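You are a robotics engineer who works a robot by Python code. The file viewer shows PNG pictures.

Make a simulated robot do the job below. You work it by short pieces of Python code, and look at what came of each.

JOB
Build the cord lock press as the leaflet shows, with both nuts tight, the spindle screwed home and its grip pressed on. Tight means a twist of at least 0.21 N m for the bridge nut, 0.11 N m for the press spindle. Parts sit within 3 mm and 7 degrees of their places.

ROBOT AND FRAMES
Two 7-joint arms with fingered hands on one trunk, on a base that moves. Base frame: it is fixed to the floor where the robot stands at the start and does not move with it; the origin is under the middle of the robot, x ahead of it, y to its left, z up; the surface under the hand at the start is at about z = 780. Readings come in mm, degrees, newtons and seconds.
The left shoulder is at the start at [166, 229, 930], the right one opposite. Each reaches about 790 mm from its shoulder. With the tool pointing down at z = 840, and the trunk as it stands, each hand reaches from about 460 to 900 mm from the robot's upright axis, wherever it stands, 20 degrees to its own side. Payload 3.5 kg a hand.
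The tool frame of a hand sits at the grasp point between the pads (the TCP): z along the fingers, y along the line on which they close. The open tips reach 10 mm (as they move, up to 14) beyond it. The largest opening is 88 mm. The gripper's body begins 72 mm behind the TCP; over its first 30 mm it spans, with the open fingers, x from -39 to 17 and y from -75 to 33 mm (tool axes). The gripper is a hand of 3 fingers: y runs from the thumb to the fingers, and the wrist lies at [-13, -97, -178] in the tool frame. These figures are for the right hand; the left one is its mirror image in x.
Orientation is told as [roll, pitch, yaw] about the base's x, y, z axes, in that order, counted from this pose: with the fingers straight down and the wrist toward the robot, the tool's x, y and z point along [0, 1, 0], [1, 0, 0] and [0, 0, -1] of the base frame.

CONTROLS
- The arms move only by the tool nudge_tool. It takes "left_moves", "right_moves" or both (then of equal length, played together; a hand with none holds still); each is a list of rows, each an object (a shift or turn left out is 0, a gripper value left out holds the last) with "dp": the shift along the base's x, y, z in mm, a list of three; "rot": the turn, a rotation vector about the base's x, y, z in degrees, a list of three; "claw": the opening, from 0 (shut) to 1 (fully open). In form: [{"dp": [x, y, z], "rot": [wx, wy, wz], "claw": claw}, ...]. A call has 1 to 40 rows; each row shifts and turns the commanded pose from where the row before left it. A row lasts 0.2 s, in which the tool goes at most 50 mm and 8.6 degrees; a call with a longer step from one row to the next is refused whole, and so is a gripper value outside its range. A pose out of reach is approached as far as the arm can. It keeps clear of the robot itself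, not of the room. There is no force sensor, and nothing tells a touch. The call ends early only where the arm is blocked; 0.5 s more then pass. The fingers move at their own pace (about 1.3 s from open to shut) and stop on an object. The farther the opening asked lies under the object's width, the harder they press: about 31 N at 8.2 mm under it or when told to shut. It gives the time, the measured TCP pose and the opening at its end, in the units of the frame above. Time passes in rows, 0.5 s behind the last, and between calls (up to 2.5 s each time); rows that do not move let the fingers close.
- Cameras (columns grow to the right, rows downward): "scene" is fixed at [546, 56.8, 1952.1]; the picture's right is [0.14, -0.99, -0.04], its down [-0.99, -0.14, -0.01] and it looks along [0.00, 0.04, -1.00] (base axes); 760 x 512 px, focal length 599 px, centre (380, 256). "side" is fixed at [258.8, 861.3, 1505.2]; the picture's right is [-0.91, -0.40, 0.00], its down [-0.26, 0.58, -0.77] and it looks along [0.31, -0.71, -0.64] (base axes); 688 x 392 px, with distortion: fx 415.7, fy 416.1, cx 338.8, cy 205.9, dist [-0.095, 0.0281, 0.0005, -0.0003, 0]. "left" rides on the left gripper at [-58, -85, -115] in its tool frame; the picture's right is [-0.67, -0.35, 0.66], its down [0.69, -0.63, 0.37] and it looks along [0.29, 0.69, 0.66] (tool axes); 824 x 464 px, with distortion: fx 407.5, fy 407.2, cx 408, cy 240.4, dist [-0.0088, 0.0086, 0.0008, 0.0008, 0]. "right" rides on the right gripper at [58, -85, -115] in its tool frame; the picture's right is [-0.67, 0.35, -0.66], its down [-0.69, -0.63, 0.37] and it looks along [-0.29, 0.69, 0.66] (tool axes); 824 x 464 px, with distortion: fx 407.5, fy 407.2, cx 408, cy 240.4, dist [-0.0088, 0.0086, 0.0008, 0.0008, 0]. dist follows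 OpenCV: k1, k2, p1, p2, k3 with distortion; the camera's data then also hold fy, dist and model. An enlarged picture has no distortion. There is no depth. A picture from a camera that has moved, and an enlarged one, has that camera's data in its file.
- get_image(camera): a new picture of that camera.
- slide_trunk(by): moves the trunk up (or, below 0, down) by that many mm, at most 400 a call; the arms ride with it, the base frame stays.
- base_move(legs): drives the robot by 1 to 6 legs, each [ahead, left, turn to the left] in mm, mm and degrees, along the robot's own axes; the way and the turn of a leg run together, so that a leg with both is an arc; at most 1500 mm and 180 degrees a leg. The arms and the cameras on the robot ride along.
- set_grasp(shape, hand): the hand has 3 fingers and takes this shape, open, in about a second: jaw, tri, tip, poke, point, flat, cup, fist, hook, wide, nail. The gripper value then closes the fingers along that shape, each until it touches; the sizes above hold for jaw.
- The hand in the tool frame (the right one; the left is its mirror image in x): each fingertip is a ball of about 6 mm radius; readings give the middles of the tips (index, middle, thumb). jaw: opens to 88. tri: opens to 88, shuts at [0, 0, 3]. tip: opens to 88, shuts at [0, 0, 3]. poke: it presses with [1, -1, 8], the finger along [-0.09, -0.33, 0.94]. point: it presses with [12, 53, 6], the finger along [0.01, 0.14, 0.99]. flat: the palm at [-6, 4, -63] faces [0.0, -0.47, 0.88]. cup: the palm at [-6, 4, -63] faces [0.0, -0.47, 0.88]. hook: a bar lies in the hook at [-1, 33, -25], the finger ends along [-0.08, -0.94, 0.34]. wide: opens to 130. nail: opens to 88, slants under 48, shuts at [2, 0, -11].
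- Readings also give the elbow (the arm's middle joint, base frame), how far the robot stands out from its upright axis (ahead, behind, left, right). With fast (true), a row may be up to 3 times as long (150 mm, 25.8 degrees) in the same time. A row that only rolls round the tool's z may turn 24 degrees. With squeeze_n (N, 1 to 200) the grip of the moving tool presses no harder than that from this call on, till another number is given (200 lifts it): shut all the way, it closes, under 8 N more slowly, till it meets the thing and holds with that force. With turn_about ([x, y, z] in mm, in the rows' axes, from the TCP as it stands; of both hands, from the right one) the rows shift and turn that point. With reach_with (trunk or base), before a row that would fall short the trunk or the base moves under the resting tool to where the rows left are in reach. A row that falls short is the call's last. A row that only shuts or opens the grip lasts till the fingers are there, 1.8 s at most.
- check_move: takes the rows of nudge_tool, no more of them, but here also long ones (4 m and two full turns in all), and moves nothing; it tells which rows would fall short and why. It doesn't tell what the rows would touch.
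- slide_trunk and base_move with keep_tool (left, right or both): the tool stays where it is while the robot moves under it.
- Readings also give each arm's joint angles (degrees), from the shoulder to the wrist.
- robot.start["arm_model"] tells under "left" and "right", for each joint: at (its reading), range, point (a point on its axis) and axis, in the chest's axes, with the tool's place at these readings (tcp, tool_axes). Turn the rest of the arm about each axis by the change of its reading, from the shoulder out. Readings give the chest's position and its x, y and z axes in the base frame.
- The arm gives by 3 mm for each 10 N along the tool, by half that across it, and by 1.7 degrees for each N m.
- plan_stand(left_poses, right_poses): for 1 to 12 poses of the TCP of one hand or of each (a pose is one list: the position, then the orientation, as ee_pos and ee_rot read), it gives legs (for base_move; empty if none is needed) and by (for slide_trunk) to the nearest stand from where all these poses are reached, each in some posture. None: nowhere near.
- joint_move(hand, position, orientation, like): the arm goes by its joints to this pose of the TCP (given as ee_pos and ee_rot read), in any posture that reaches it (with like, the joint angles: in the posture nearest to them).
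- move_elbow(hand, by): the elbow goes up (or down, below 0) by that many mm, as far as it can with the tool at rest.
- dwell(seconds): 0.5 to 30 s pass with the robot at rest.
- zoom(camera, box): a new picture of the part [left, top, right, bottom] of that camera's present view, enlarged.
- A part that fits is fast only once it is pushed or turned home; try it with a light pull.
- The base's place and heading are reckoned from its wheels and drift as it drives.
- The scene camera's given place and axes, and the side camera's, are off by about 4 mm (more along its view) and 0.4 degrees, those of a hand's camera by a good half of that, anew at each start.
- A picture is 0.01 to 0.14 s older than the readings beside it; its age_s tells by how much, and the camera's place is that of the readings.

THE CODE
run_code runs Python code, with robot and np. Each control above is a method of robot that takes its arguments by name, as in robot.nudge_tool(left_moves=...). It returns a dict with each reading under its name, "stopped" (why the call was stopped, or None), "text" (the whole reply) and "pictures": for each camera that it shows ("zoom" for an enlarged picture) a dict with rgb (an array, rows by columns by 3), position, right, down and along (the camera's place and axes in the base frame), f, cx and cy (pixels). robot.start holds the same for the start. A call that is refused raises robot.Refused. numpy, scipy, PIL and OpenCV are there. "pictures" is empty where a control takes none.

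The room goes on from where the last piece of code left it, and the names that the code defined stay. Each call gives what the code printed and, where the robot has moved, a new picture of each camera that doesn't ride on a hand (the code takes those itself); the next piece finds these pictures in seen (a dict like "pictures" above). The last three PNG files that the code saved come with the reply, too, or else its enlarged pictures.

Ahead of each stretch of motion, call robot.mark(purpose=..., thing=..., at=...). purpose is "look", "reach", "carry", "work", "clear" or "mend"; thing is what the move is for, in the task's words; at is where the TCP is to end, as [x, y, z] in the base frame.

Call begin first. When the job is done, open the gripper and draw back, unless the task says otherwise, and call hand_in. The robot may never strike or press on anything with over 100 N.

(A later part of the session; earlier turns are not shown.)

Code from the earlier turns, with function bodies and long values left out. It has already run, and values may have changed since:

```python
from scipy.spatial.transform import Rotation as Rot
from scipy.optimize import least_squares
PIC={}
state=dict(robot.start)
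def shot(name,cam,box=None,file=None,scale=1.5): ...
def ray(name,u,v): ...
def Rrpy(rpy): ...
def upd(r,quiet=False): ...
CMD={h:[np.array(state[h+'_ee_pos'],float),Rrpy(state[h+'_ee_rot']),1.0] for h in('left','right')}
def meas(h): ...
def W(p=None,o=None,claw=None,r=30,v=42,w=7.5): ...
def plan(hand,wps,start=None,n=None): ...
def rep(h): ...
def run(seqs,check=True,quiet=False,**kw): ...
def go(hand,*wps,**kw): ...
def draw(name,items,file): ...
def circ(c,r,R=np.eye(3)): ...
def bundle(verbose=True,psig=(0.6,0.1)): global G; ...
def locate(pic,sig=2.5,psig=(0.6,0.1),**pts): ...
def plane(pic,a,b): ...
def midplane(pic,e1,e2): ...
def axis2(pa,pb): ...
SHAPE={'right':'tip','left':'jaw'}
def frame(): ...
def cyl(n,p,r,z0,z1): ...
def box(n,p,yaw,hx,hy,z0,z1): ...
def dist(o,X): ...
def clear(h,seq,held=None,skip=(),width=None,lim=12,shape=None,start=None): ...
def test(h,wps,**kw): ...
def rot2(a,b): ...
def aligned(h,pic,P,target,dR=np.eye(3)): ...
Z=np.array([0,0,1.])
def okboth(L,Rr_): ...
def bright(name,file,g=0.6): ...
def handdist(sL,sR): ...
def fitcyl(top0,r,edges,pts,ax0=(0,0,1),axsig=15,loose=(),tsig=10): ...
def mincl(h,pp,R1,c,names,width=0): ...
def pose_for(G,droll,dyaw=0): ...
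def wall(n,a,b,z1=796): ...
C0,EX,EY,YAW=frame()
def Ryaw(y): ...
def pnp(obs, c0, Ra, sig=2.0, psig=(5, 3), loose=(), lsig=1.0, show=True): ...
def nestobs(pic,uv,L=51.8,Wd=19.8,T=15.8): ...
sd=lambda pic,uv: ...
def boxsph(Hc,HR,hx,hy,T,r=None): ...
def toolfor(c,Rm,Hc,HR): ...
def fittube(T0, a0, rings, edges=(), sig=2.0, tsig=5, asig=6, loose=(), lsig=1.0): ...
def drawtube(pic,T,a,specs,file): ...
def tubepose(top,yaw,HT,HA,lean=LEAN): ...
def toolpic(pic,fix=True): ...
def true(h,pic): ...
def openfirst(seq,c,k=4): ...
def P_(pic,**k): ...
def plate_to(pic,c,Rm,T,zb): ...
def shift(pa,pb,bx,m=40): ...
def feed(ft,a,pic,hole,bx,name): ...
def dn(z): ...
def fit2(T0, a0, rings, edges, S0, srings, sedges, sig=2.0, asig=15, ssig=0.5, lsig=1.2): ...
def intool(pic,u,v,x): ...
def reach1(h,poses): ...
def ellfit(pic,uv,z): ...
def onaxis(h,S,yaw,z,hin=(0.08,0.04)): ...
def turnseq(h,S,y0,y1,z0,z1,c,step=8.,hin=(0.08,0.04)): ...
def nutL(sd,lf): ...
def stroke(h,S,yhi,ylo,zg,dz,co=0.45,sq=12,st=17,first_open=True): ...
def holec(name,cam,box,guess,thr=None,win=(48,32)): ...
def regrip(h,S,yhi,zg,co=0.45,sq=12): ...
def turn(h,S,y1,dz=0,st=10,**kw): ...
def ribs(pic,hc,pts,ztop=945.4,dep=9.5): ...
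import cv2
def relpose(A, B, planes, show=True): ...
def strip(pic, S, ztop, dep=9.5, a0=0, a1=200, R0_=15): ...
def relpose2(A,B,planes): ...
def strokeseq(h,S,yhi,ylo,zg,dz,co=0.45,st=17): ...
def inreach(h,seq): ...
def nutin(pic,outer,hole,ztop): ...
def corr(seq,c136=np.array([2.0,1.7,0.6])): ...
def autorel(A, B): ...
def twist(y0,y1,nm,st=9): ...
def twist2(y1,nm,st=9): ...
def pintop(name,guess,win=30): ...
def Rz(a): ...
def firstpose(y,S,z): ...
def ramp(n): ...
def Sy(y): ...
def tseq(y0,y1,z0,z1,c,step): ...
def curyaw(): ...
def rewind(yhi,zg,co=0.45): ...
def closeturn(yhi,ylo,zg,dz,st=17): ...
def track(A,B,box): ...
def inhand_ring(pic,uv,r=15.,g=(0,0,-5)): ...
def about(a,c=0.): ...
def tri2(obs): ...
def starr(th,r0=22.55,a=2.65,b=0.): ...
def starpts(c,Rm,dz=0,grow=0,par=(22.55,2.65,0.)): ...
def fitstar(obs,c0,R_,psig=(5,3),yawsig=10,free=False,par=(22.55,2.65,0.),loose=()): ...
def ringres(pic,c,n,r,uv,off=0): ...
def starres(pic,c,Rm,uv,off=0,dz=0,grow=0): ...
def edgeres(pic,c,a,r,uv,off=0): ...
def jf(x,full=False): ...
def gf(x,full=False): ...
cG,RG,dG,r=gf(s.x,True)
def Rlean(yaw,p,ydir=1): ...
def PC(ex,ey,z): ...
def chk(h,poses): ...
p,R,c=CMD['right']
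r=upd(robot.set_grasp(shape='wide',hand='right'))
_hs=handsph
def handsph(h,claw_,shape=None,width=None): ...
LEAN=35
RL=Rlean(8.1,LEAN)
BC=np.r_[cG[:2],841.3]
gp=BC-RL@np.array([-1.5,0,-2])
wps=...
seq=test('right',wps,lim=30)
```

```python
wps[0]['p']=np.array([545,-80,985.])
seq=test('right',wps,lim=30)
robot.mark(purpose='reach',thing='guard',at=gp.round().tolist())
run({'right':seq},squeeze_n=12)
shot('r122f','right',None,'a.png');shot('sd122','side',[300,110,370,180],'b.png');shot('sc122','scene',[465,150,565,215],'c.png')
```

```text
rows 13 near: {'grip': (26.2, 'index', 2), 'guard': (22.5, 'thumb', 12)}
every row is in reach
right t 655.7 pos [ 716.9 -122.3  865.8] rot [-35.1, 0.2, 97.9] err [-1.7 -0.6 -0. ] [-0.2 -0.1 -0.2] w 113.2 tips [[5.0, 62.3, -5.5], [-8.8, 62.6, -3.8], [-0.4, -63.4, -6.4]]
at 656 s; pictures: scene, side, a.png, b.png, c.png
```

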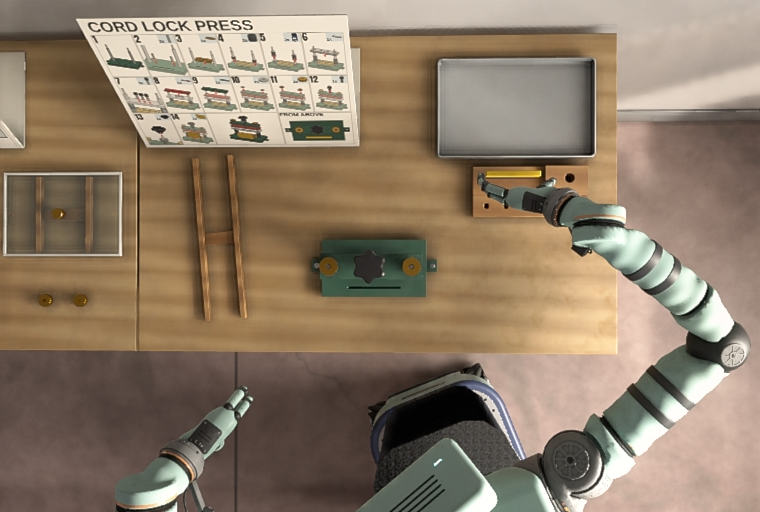

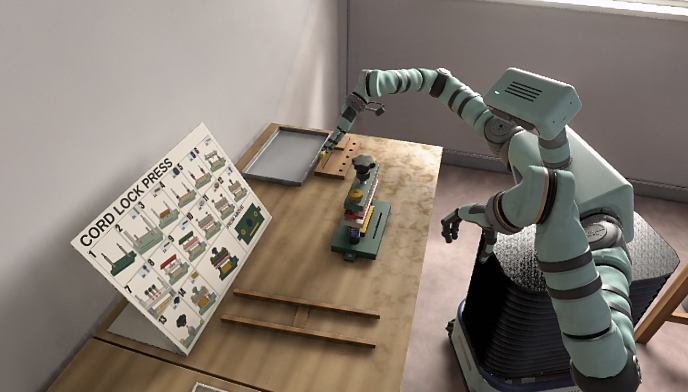

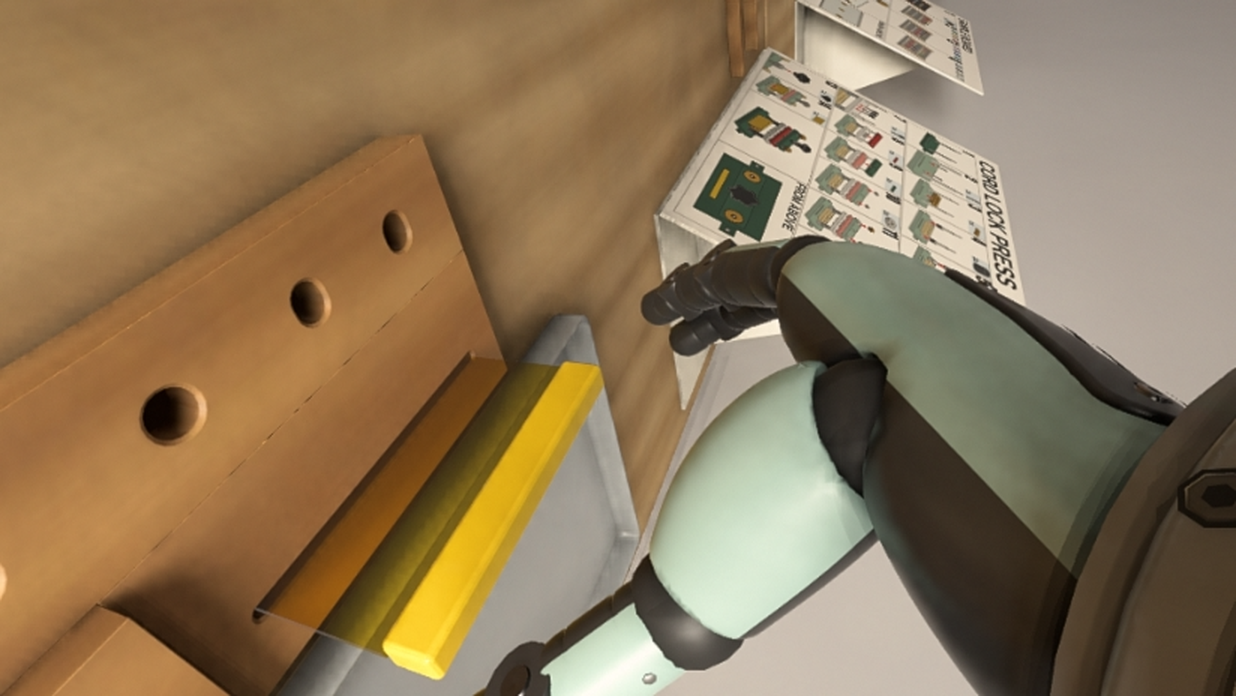

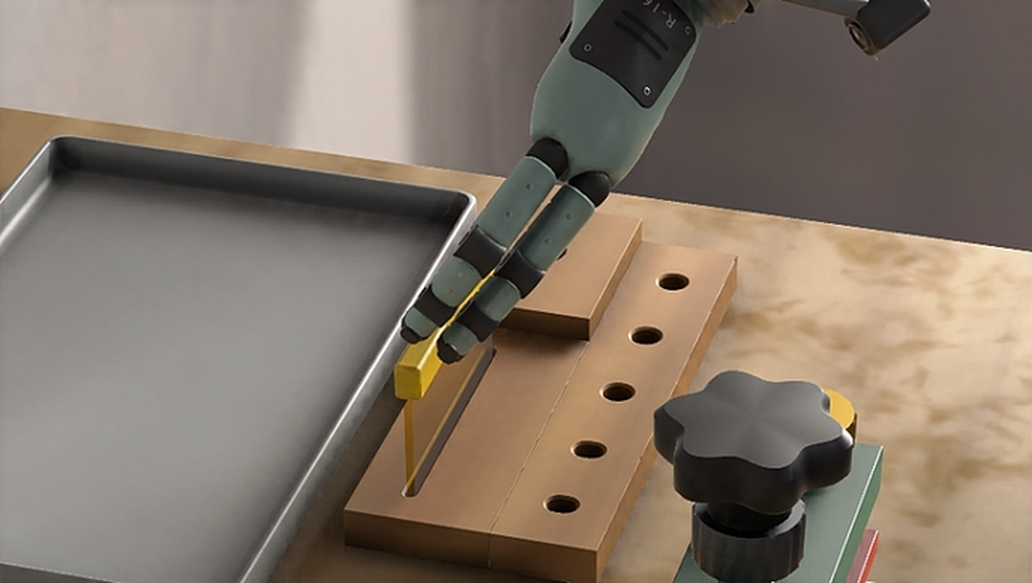

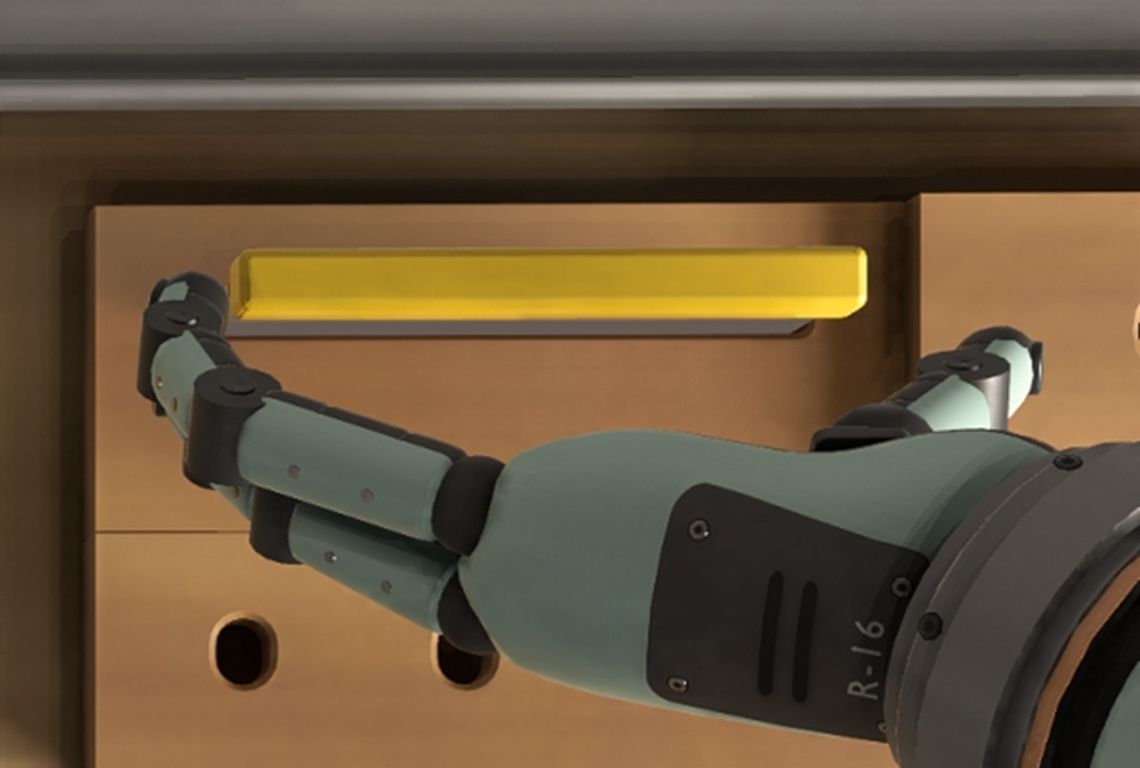

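```python
shot('r122','right',[140,210,520,464],'a.png')
def barlines(c,Rm,hw=4.85,hl=50,hh=13.6,H=62):
    L=[]
    for z in(0,-hh): L.append(np.array([(hw,hl,z),(hw,-hl,z),(-hw,-hl,z),(-hw,hl,z),(hw,hl,z)]))
    for sx in(1,-1):
        for sy in(1,-1): L.append(np.array([(sx*hw,sy*hl,0),(sx*hw,sy*hl,-hh)]))
    L.append(np.array([(-1.5,hl,-hh),(-1.5,hl,-H),(-1.5,-hl,-H),(-1.5,-hl,-hh)]))
    return [c+l@Rm.T for l in L]
draw('r122',[(l,(255,0,0)) for l in barlines(cG,RG,H=53.5)],'b.png')
```

```text
at 656 s; pictures: a.png, b.png
```

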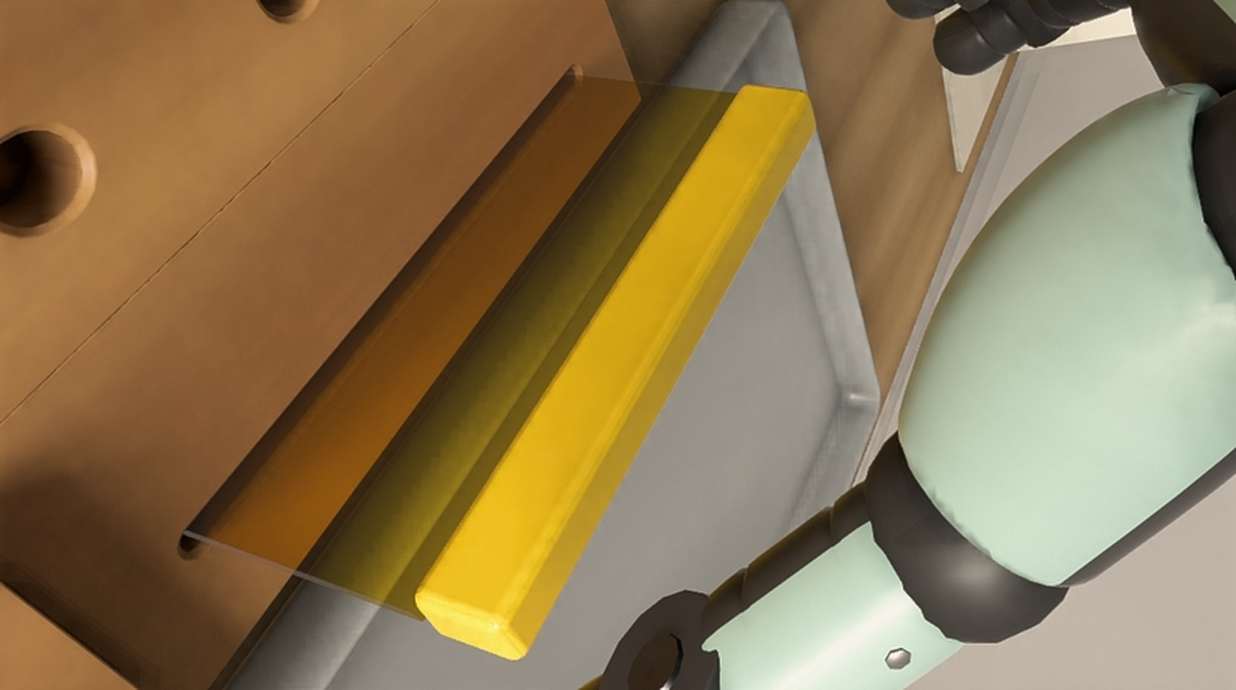

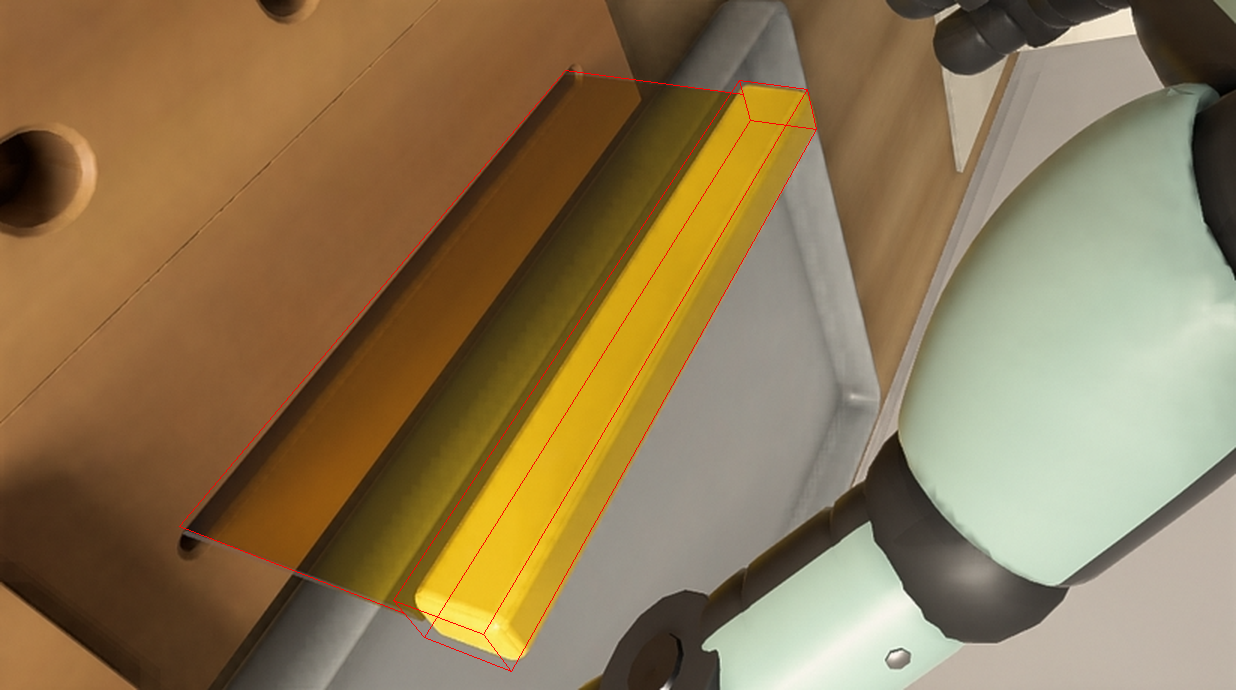

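```python
def rays(pic,uv):
    O=[];D=[]
    for u,v in uv:
        o,d=ray(pic,u,v);O.append(o);D.append(d/np.linalg.norm(d))
    return np.array(O),np.array(D)
def silres(OD,c,Rm,dims,rr=1.5,off=0):
    hw,hl,hh=dims;cen=c+off-Rm[:,2]*hh/2;o=(OD[0]-cen)@Rm;d=OD[1]@Rm;h=np.array([hw,hl,hh/2])-rr
    t0=-(o*d).sum(1);lo=t0-70;hi=t0+70
    def sd(t):
        q=abs(o+t[:,None]*d)-h;return np.linalg.norm(np.maximum(q,0),axis=1)+np.minimum(q.max(1),0)
    for _ in range(45):
        m1=lo+(hi-lo)/3;m2=hi-(hi-lo)/3;k=sd(m1)<sd(m2);hi=np.where(k,m2,hi);lo=np.where(k,lo,m1)
    return sd((lo+hi)/2)-rr
def ycont(pic,n=60,gmin=118,keep=None):
    im=np.asarray(PIC[pic]['rgb']).astype(float);m=((im[...,1]>gmin)&(im[...,2]<0.55*im[...,1])&(im[...,0]>140)&(im[...,1]>0.68*im[...,0])).astype('uint8')
    m=cv2.morphologyEx(m,cv2.MORPH_OPEN,np.ones((3,3),'uint8'));cs,_=cv2.findContours(m,cv2.RETR_EXTERNAL,cv2.CHAIN_APPROX_NONE);cc=max(cs,key=cv2.contourArea)[:,0]
    uv=(cc[np.linspace(0,len(cc)-1,n).astype(int)]+.5)*PIC[pic]['scale'];return uv if keep is None else uv[keep(uv)]
O1=rays('r122',ycont('r122',90))
O2=rays('sc122',[(230,275),(229,300),(240,318),(400,319),(600,319),(845,318),(862,308),(868,280),(862,248),(700,246),(450,248),(250,249),(236,260)])
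O3=rays('sd118g',[(415,350),(415,385),(424,395),(448,398),(460,385),(520,287),(581,178),(582,140),(574,132),(550,129),(480,236),(420,339)])
def bf(x,full=False):
    c=cG+x[:3];Rm=Rot.from_rotvec(np.radians(x[3:6])).as_matrix()@RG;dims=np.array([5,50,14])+x[6:9];rr=1.5+x[12]
    r=[silres(O1,c,Rm,dims,rr,x[9:12])/.15,silres(O2,c,Rm,dims,rr)/.15,silres(O3,c,Rm,dims,rr)/.2]
    if full:return c,Rm,dims,rr,r
    return np.concatenate(r+[x[3:6]/2,x[6:9]/.5,x[9:12]/3,[x[12]/.5]])
s=least_squares(bf,np.zeros(13),loss='soft_l1');cG2,RG2,DG,RRG,r=bf(s.x,True);off=s.x[9:12]
print(cG2.round(2),Rot.from_matrix(RG2).as_euler('xyz',degrees=True).round(2),DG.round(2),RRG,'off',off.round(2),[np.median(abs(q)).round(2) for q in r])
pp,RR=true('right','r122');bc=cG2+off-RG2[:,2]*DG[2]/2
print('bar centre in tool',(RR.T@(bc-pp)).round(2),'axis in tool',(RR.T@RG2[:,1]).round(4),'up in tool',(RR.T@RG2[:,2]).round(3))
draw('r122',[(l,(255,0,0)) for l in barlines(cG2+off,RG2,*DG,H=53.5)],'b.png')
```

```text
[ 730.64 -119.97  847.82] [-0.18  0.6   7.83] [ 4.88 50.14 13.63] 1.8662263584828194 off [0.56 1.23 0.62] [np.float64(0.31), np.float64(0.69), np.float64(0.44)]
bar centre in tool [ 2.71  3.35 29.07] axis in tool [-0.0017  1.      0.0002] up in tool [-0.585 -0.001 -0.811]
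at 656 s; pictures: b.png
```

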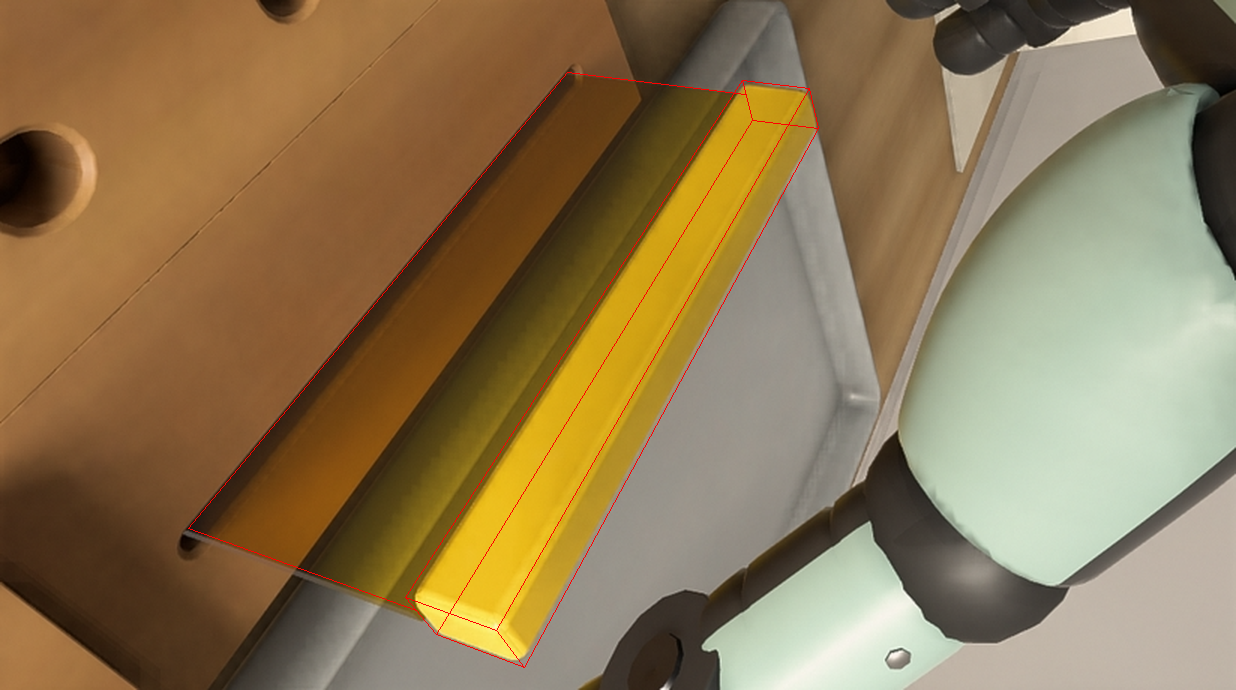

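```python
p,R,c=CMD['right'];R2=R@Rot.from_rotvec([0,0,-0.0143]).as_matrix();RR2=RR@Rot.from_rotvec([0,0,-0.0143]).as_matrix()
d=bc-RR2@np.array([-1.1,-0.3,0])-pp;q=p+d;print(d,q)
go('right',W(q-R2[:,2]*14,R2,0.87,r=6,v=9),W(q,None,0.85,v=6),squeeze_n=10)
shot('r123','right',[190,170,570,464],'a.png');shot('sd123','side',[308,128,352,172],'b.png');shot('sc123','scene',[470,155,560,205],'c.png')
```

```text
[ 13.00819122   5.37853518 -25.97869071] [ 731.65235712 -116.31360552  839.82264054]
right t 658.0 pos [ 729.6 -116.3  839.9] rot [-35.0, 0.7, 98.5] err [-2.1  0.   0.1] [-0.2 -0.  -0.3] w 111.6 tips [[5.0, 59.6, -5.7], [-9.7, 60.3, -3.7], [-0.4, -61.9, -5.5]]
at 658 s; pictures: scene, side, a.png, b.png, c.png
```

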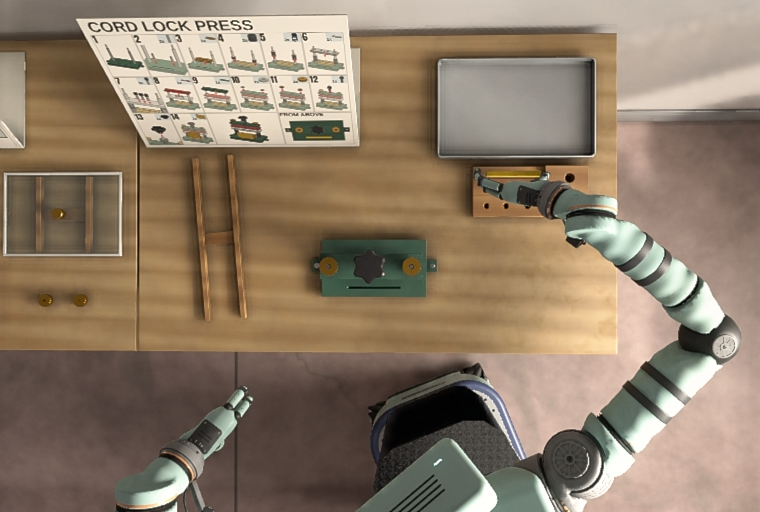

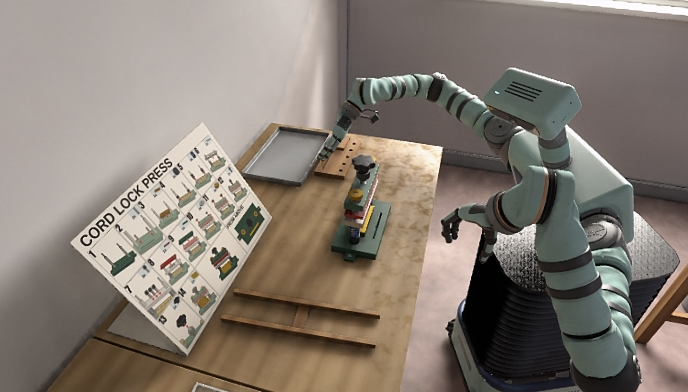

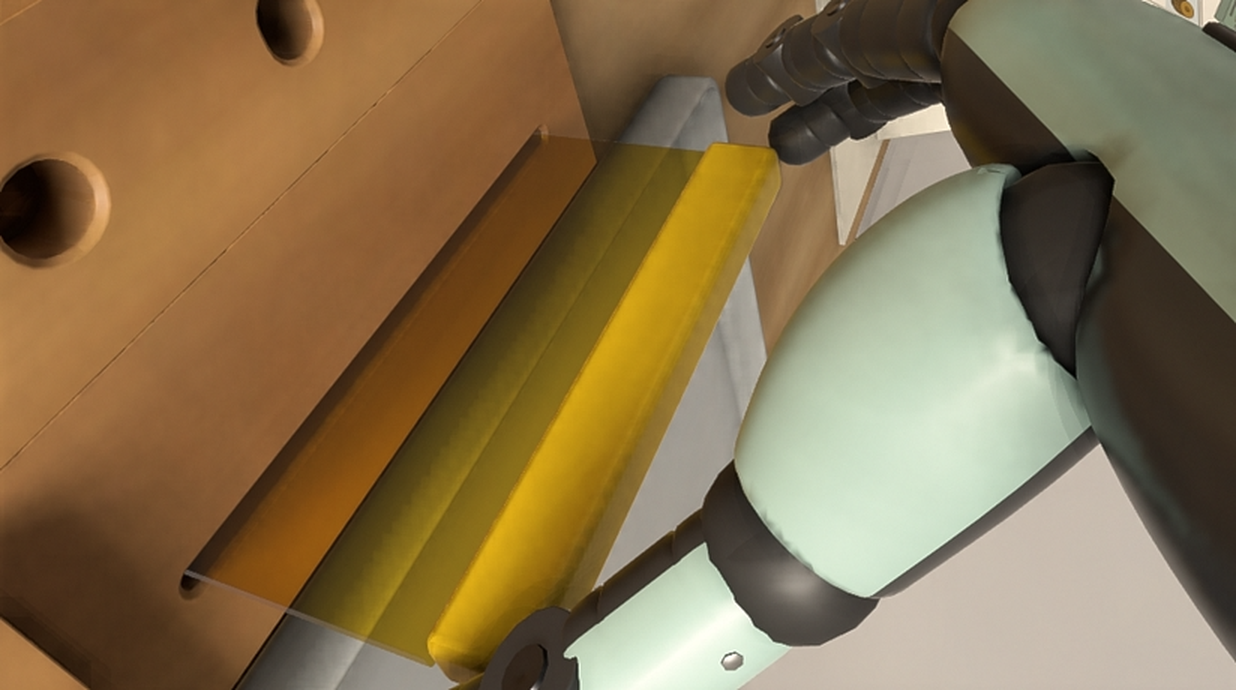

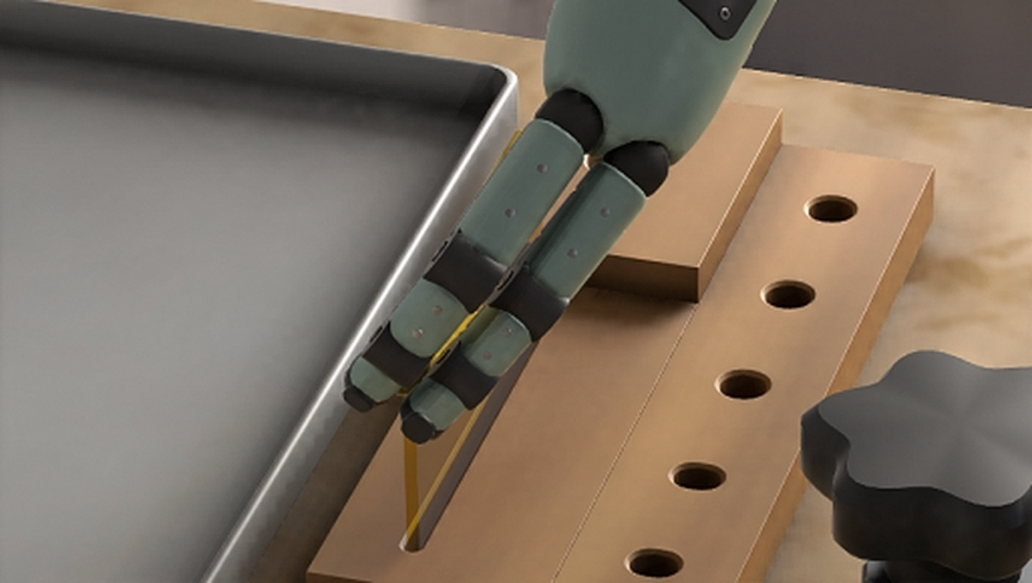

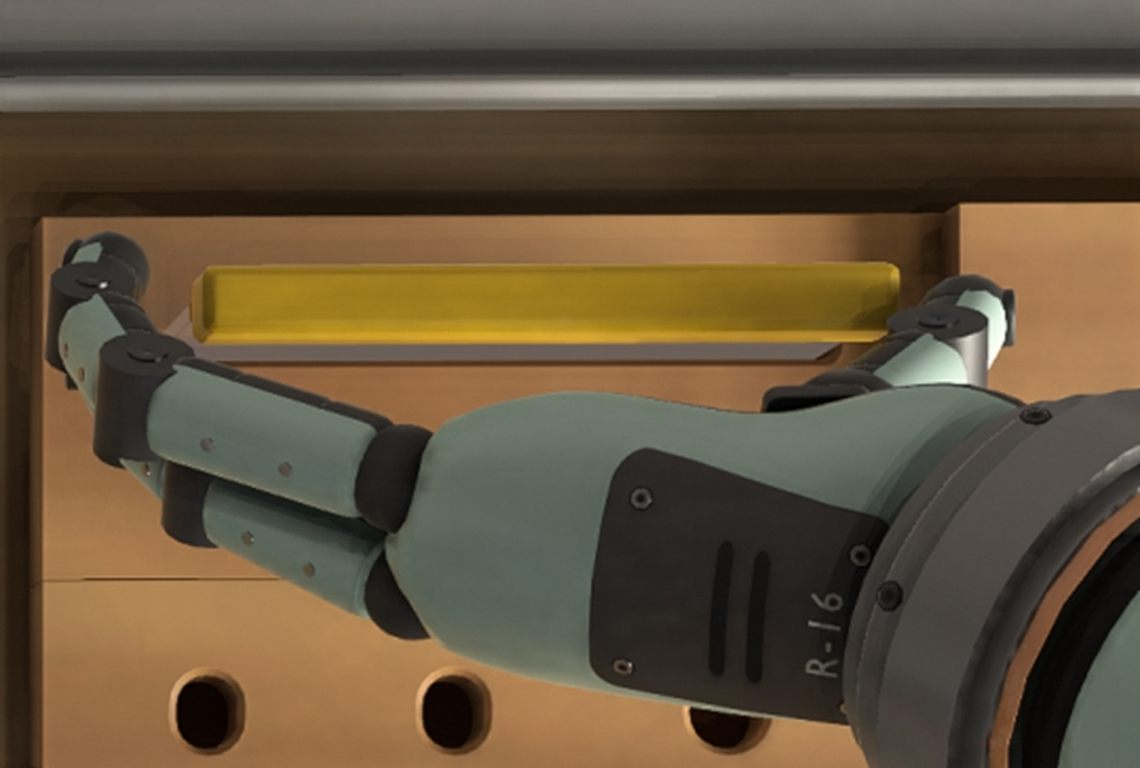

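```python
O1=rays('r123',[(708,150),(640,255),(570,378),(500,510),(432,635),(428,648),(440,670),(720,143),(750,144),(772,150),(780,175),(778,192),(730,296),(670,428),(610,560)])
def bf2(x): return np.r_[silres(O1,cG2,RG2,DG,RRG,x[:3])/.15,x/3]
s=least_squares(bf2,np.zeros(3),loss='soft_l1');pp,RR=true('right','r123');bc=cG2+s.x-RG2[:,2]*DG[2]/2
print(s.x.round(2),s.fun.round(1),np.sqrt(np.diag(np.linalg.inv(s.jac.T@s.jac))).round(2),'bar in tool',(RR.T@(bc-pp)).round(2),(RR.T@RG2[:,1]).round(4))
tips=[pp+RR@np.array(t) for t in state['right_fingertips']]
def ball(pic,X,r=6):
    o,_=ray(pic,0,0);return circ(X,r,rot2(Z,(X-o)/np.linalg.norm(X-o)))
draw('r123',[(l,(255,0,0)) for l in barlines(cG2+s.x,RG2,*DG,H=53.5)]+[(ball('r123',t),(0,255,0)) for t in tips],'a.png')
draw('sc123',[(l,(255,0,0)) for l in barlines(cG2,RG2,*DG,H=53.5)]+[(ball('sc123',t-s.x),(0,255,0)) for t in tips],'b.png')
draw('sd123',[(l,(255,0,0)) for l in barlines(cG2,RG2,*DG,H=53.5)]+[(ball('sd123',t-s.x),(0,255,0)) for t in tips],'c.png')
```

```text
[-0.15  0.83  0.83] [-0.8  7.6  7.1  2.8  0.7  0.1 -0.6 -1.1  1.6 -1.8  0.3  1.   0.6  0.9  1.2 -0.1  0.3  0.3] [0.26 0.25 0.17] bar in tool [-1.23 -1.56 -1.44] [-0.0148  0.9999  0.0005]
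at 658 s; pictures: a.png, b.png, c.png
```

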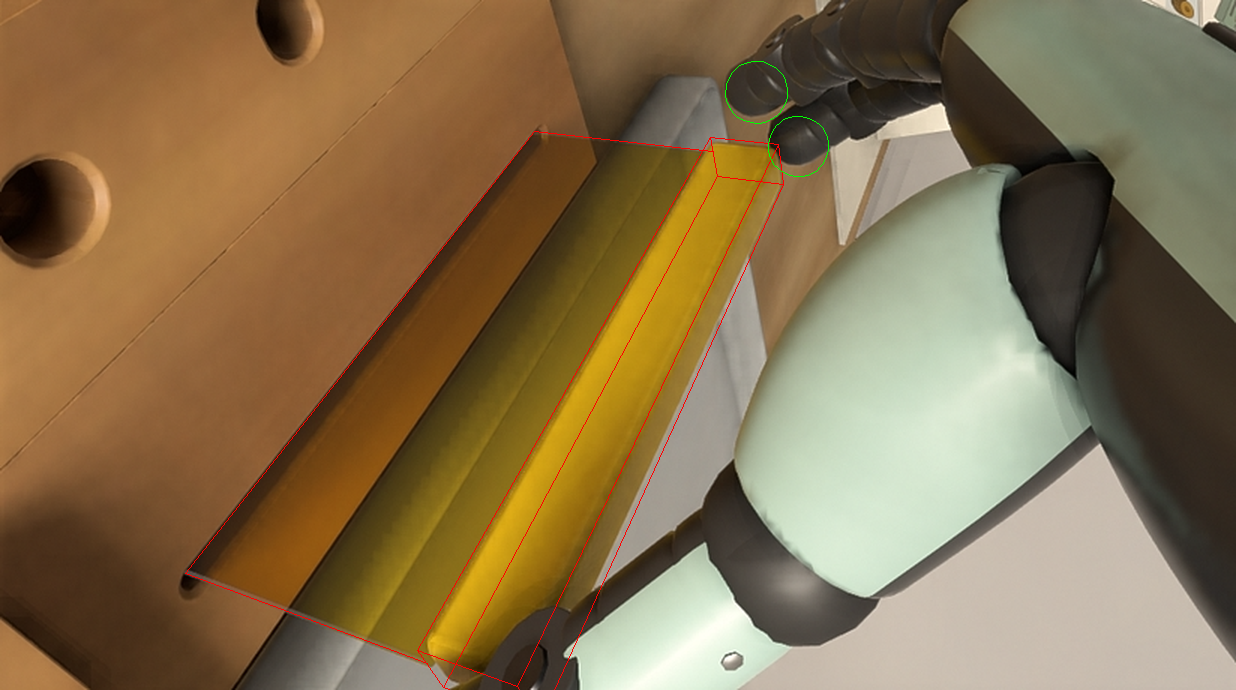

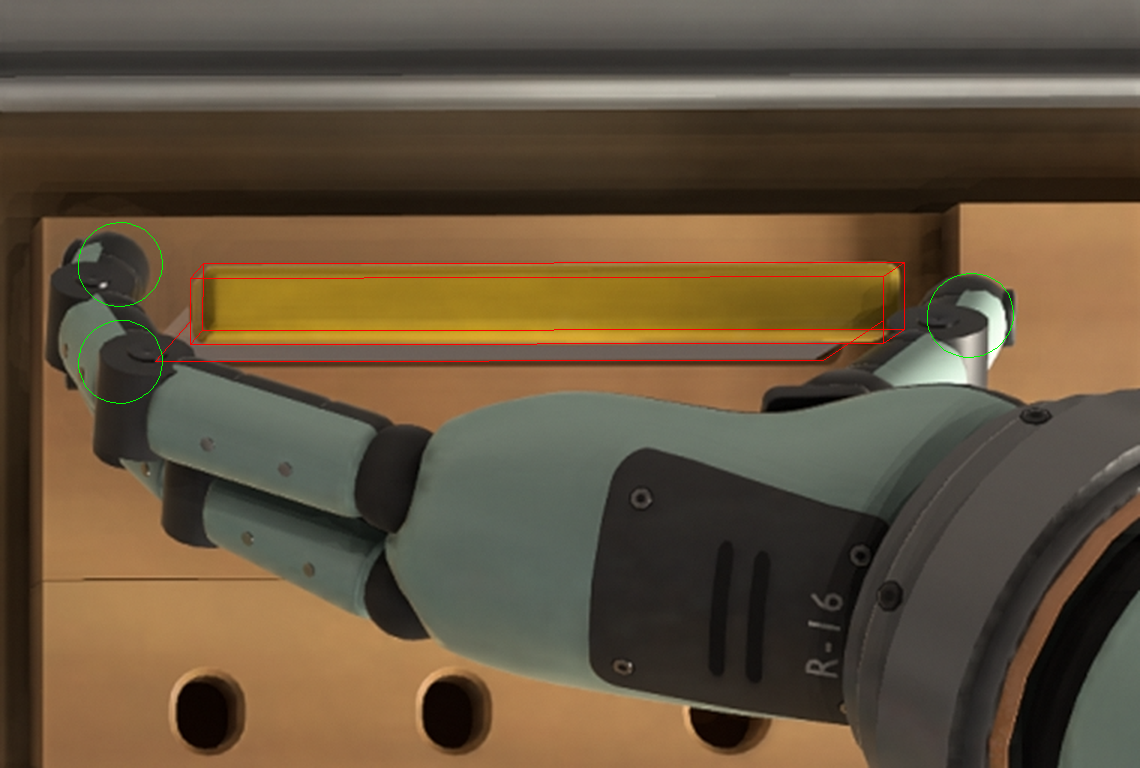

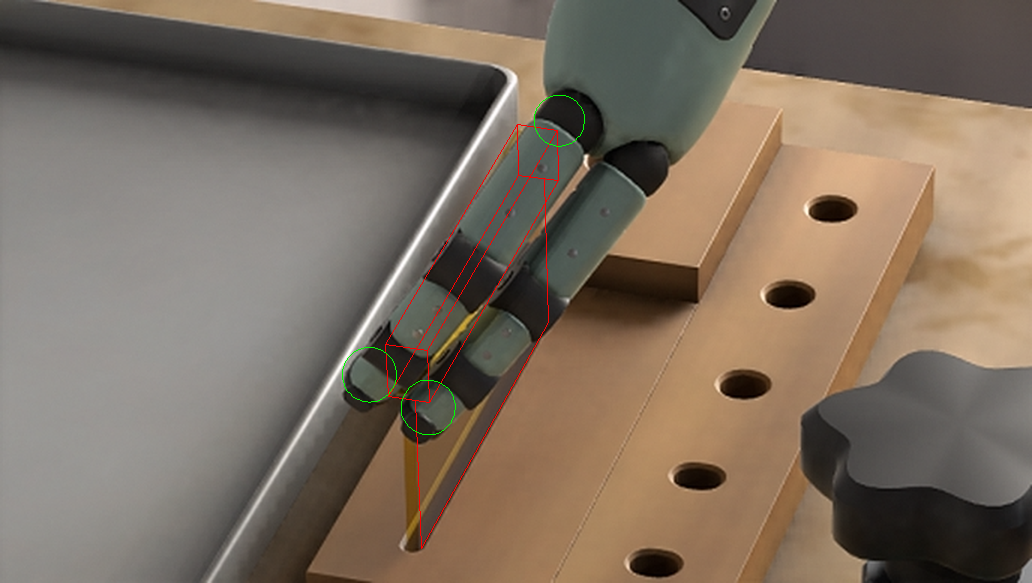

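```python
p,R,c=CMD['right'];q=p-1.3*R[:,1]
run({'right':[(q,R,0.81),(q,R,0.77),(q,R,0.72),(q,R,0.66)]},squeeze_n=10)
shot('r124','right',[190,170,570,464],'a.png');shot('sd124','side',[308,128,352,172],'b.png');shot('sc124','scene',[470,155,560,205],'c.png')
```

```text
right t 659.9 pos [ 730.  -116.9  840.4] rot [-35.1, 0.7, 98.9] err [-1.9  0.7  0.6] [-0.2 -0.1  0.1] w 100.2 tips [[6.6, 52.0, 0.4], [-9.9, 56.1, 1.0], [-1.1, -52.4, -1.2]]
at 660 s; pictures: scene, side, a.png, b.png, c.png
```

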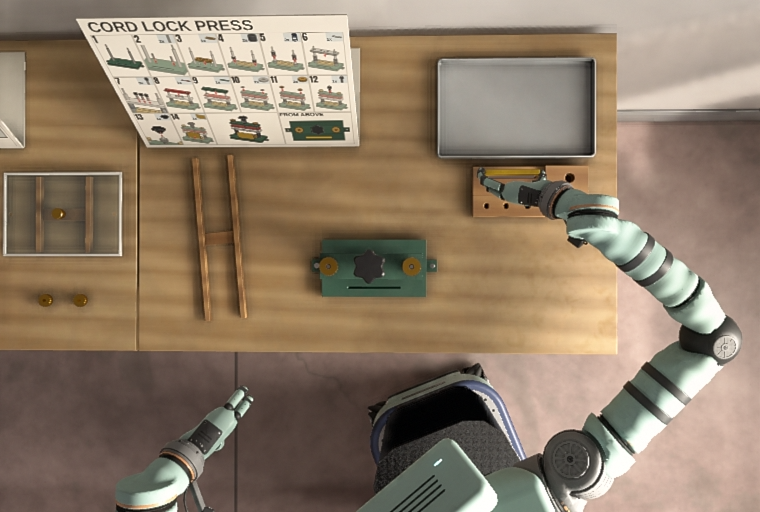

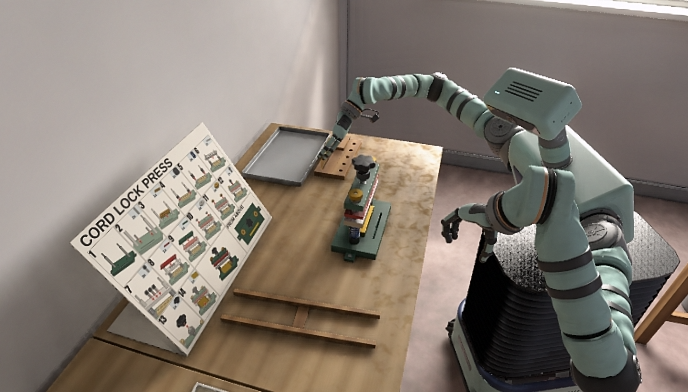

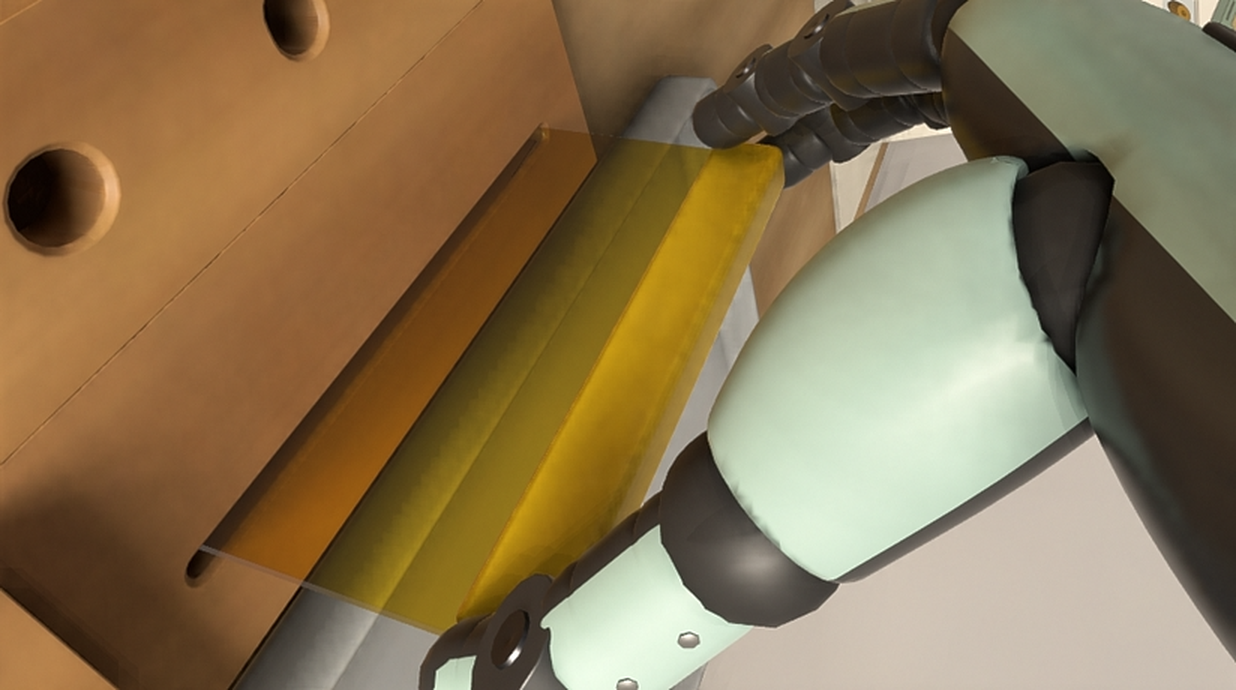

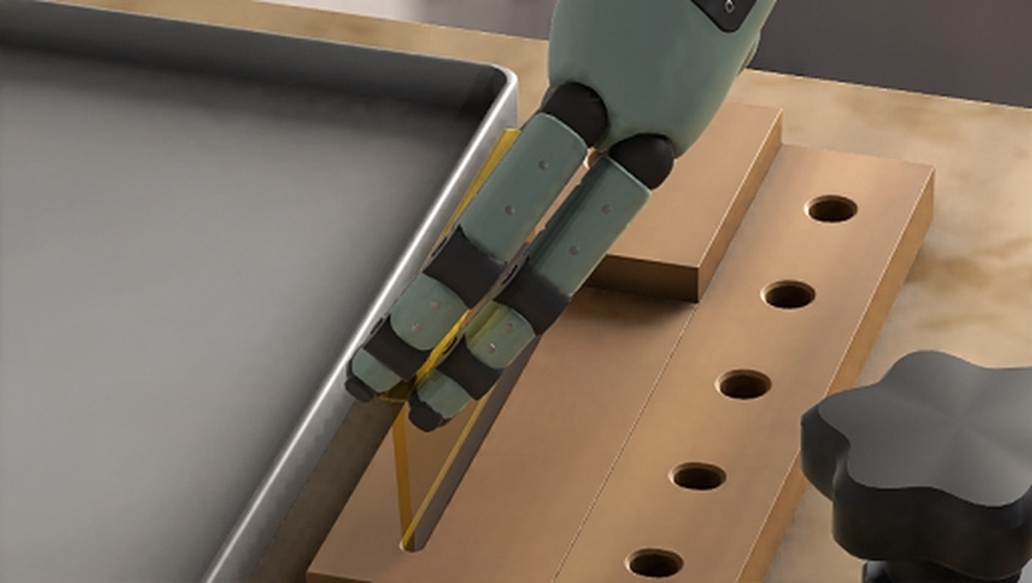

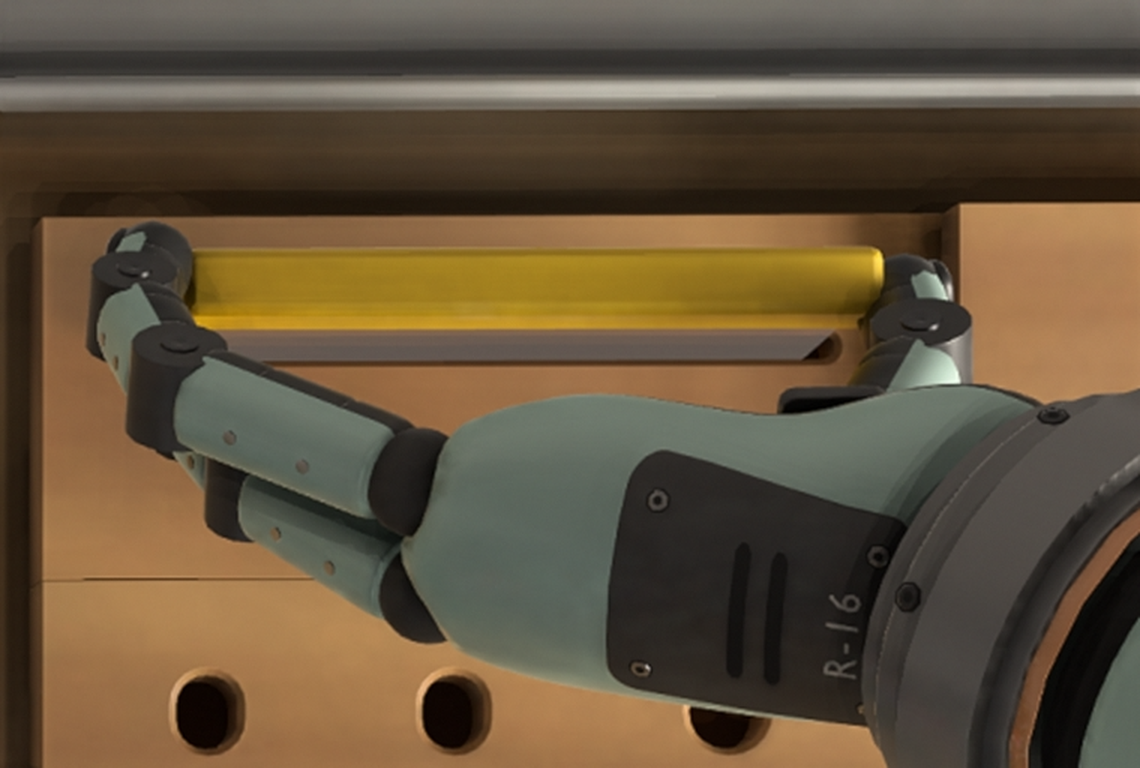

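```python
p,R,c=CMD['right']
robot.mark(purpose='carry',thing='guard',at=[485,105,846])
go('right',W(p-1.6*EX-1.0*EY+[0,0,1.5],r=1,v=2),W(p-1.8*EX-1.0*EY+[0,0,6],v=3),squeeze_n=10)
shot('r125','right',[190,170,570,464],'a.png');shot('sd125','side',[308,128,352,172],'b.png');shot('sc125','scene',[470,155,560,205],'c.png')
```

```text
right t 661.2 pos [ 728.7 -117.4  846.1] rot [-34.9, 0.7, 98.8] err [-1.5  1.4  0.3] [-0.2  0.1  0. ] w 95.4 tips [[6.3, 49.4, 0.9], [-8.5, 55.9, 0.5], [-0.6, -49.4, 0.4]]
at 661 s; pictures: scene, side, a.png, b.png, c.png
```

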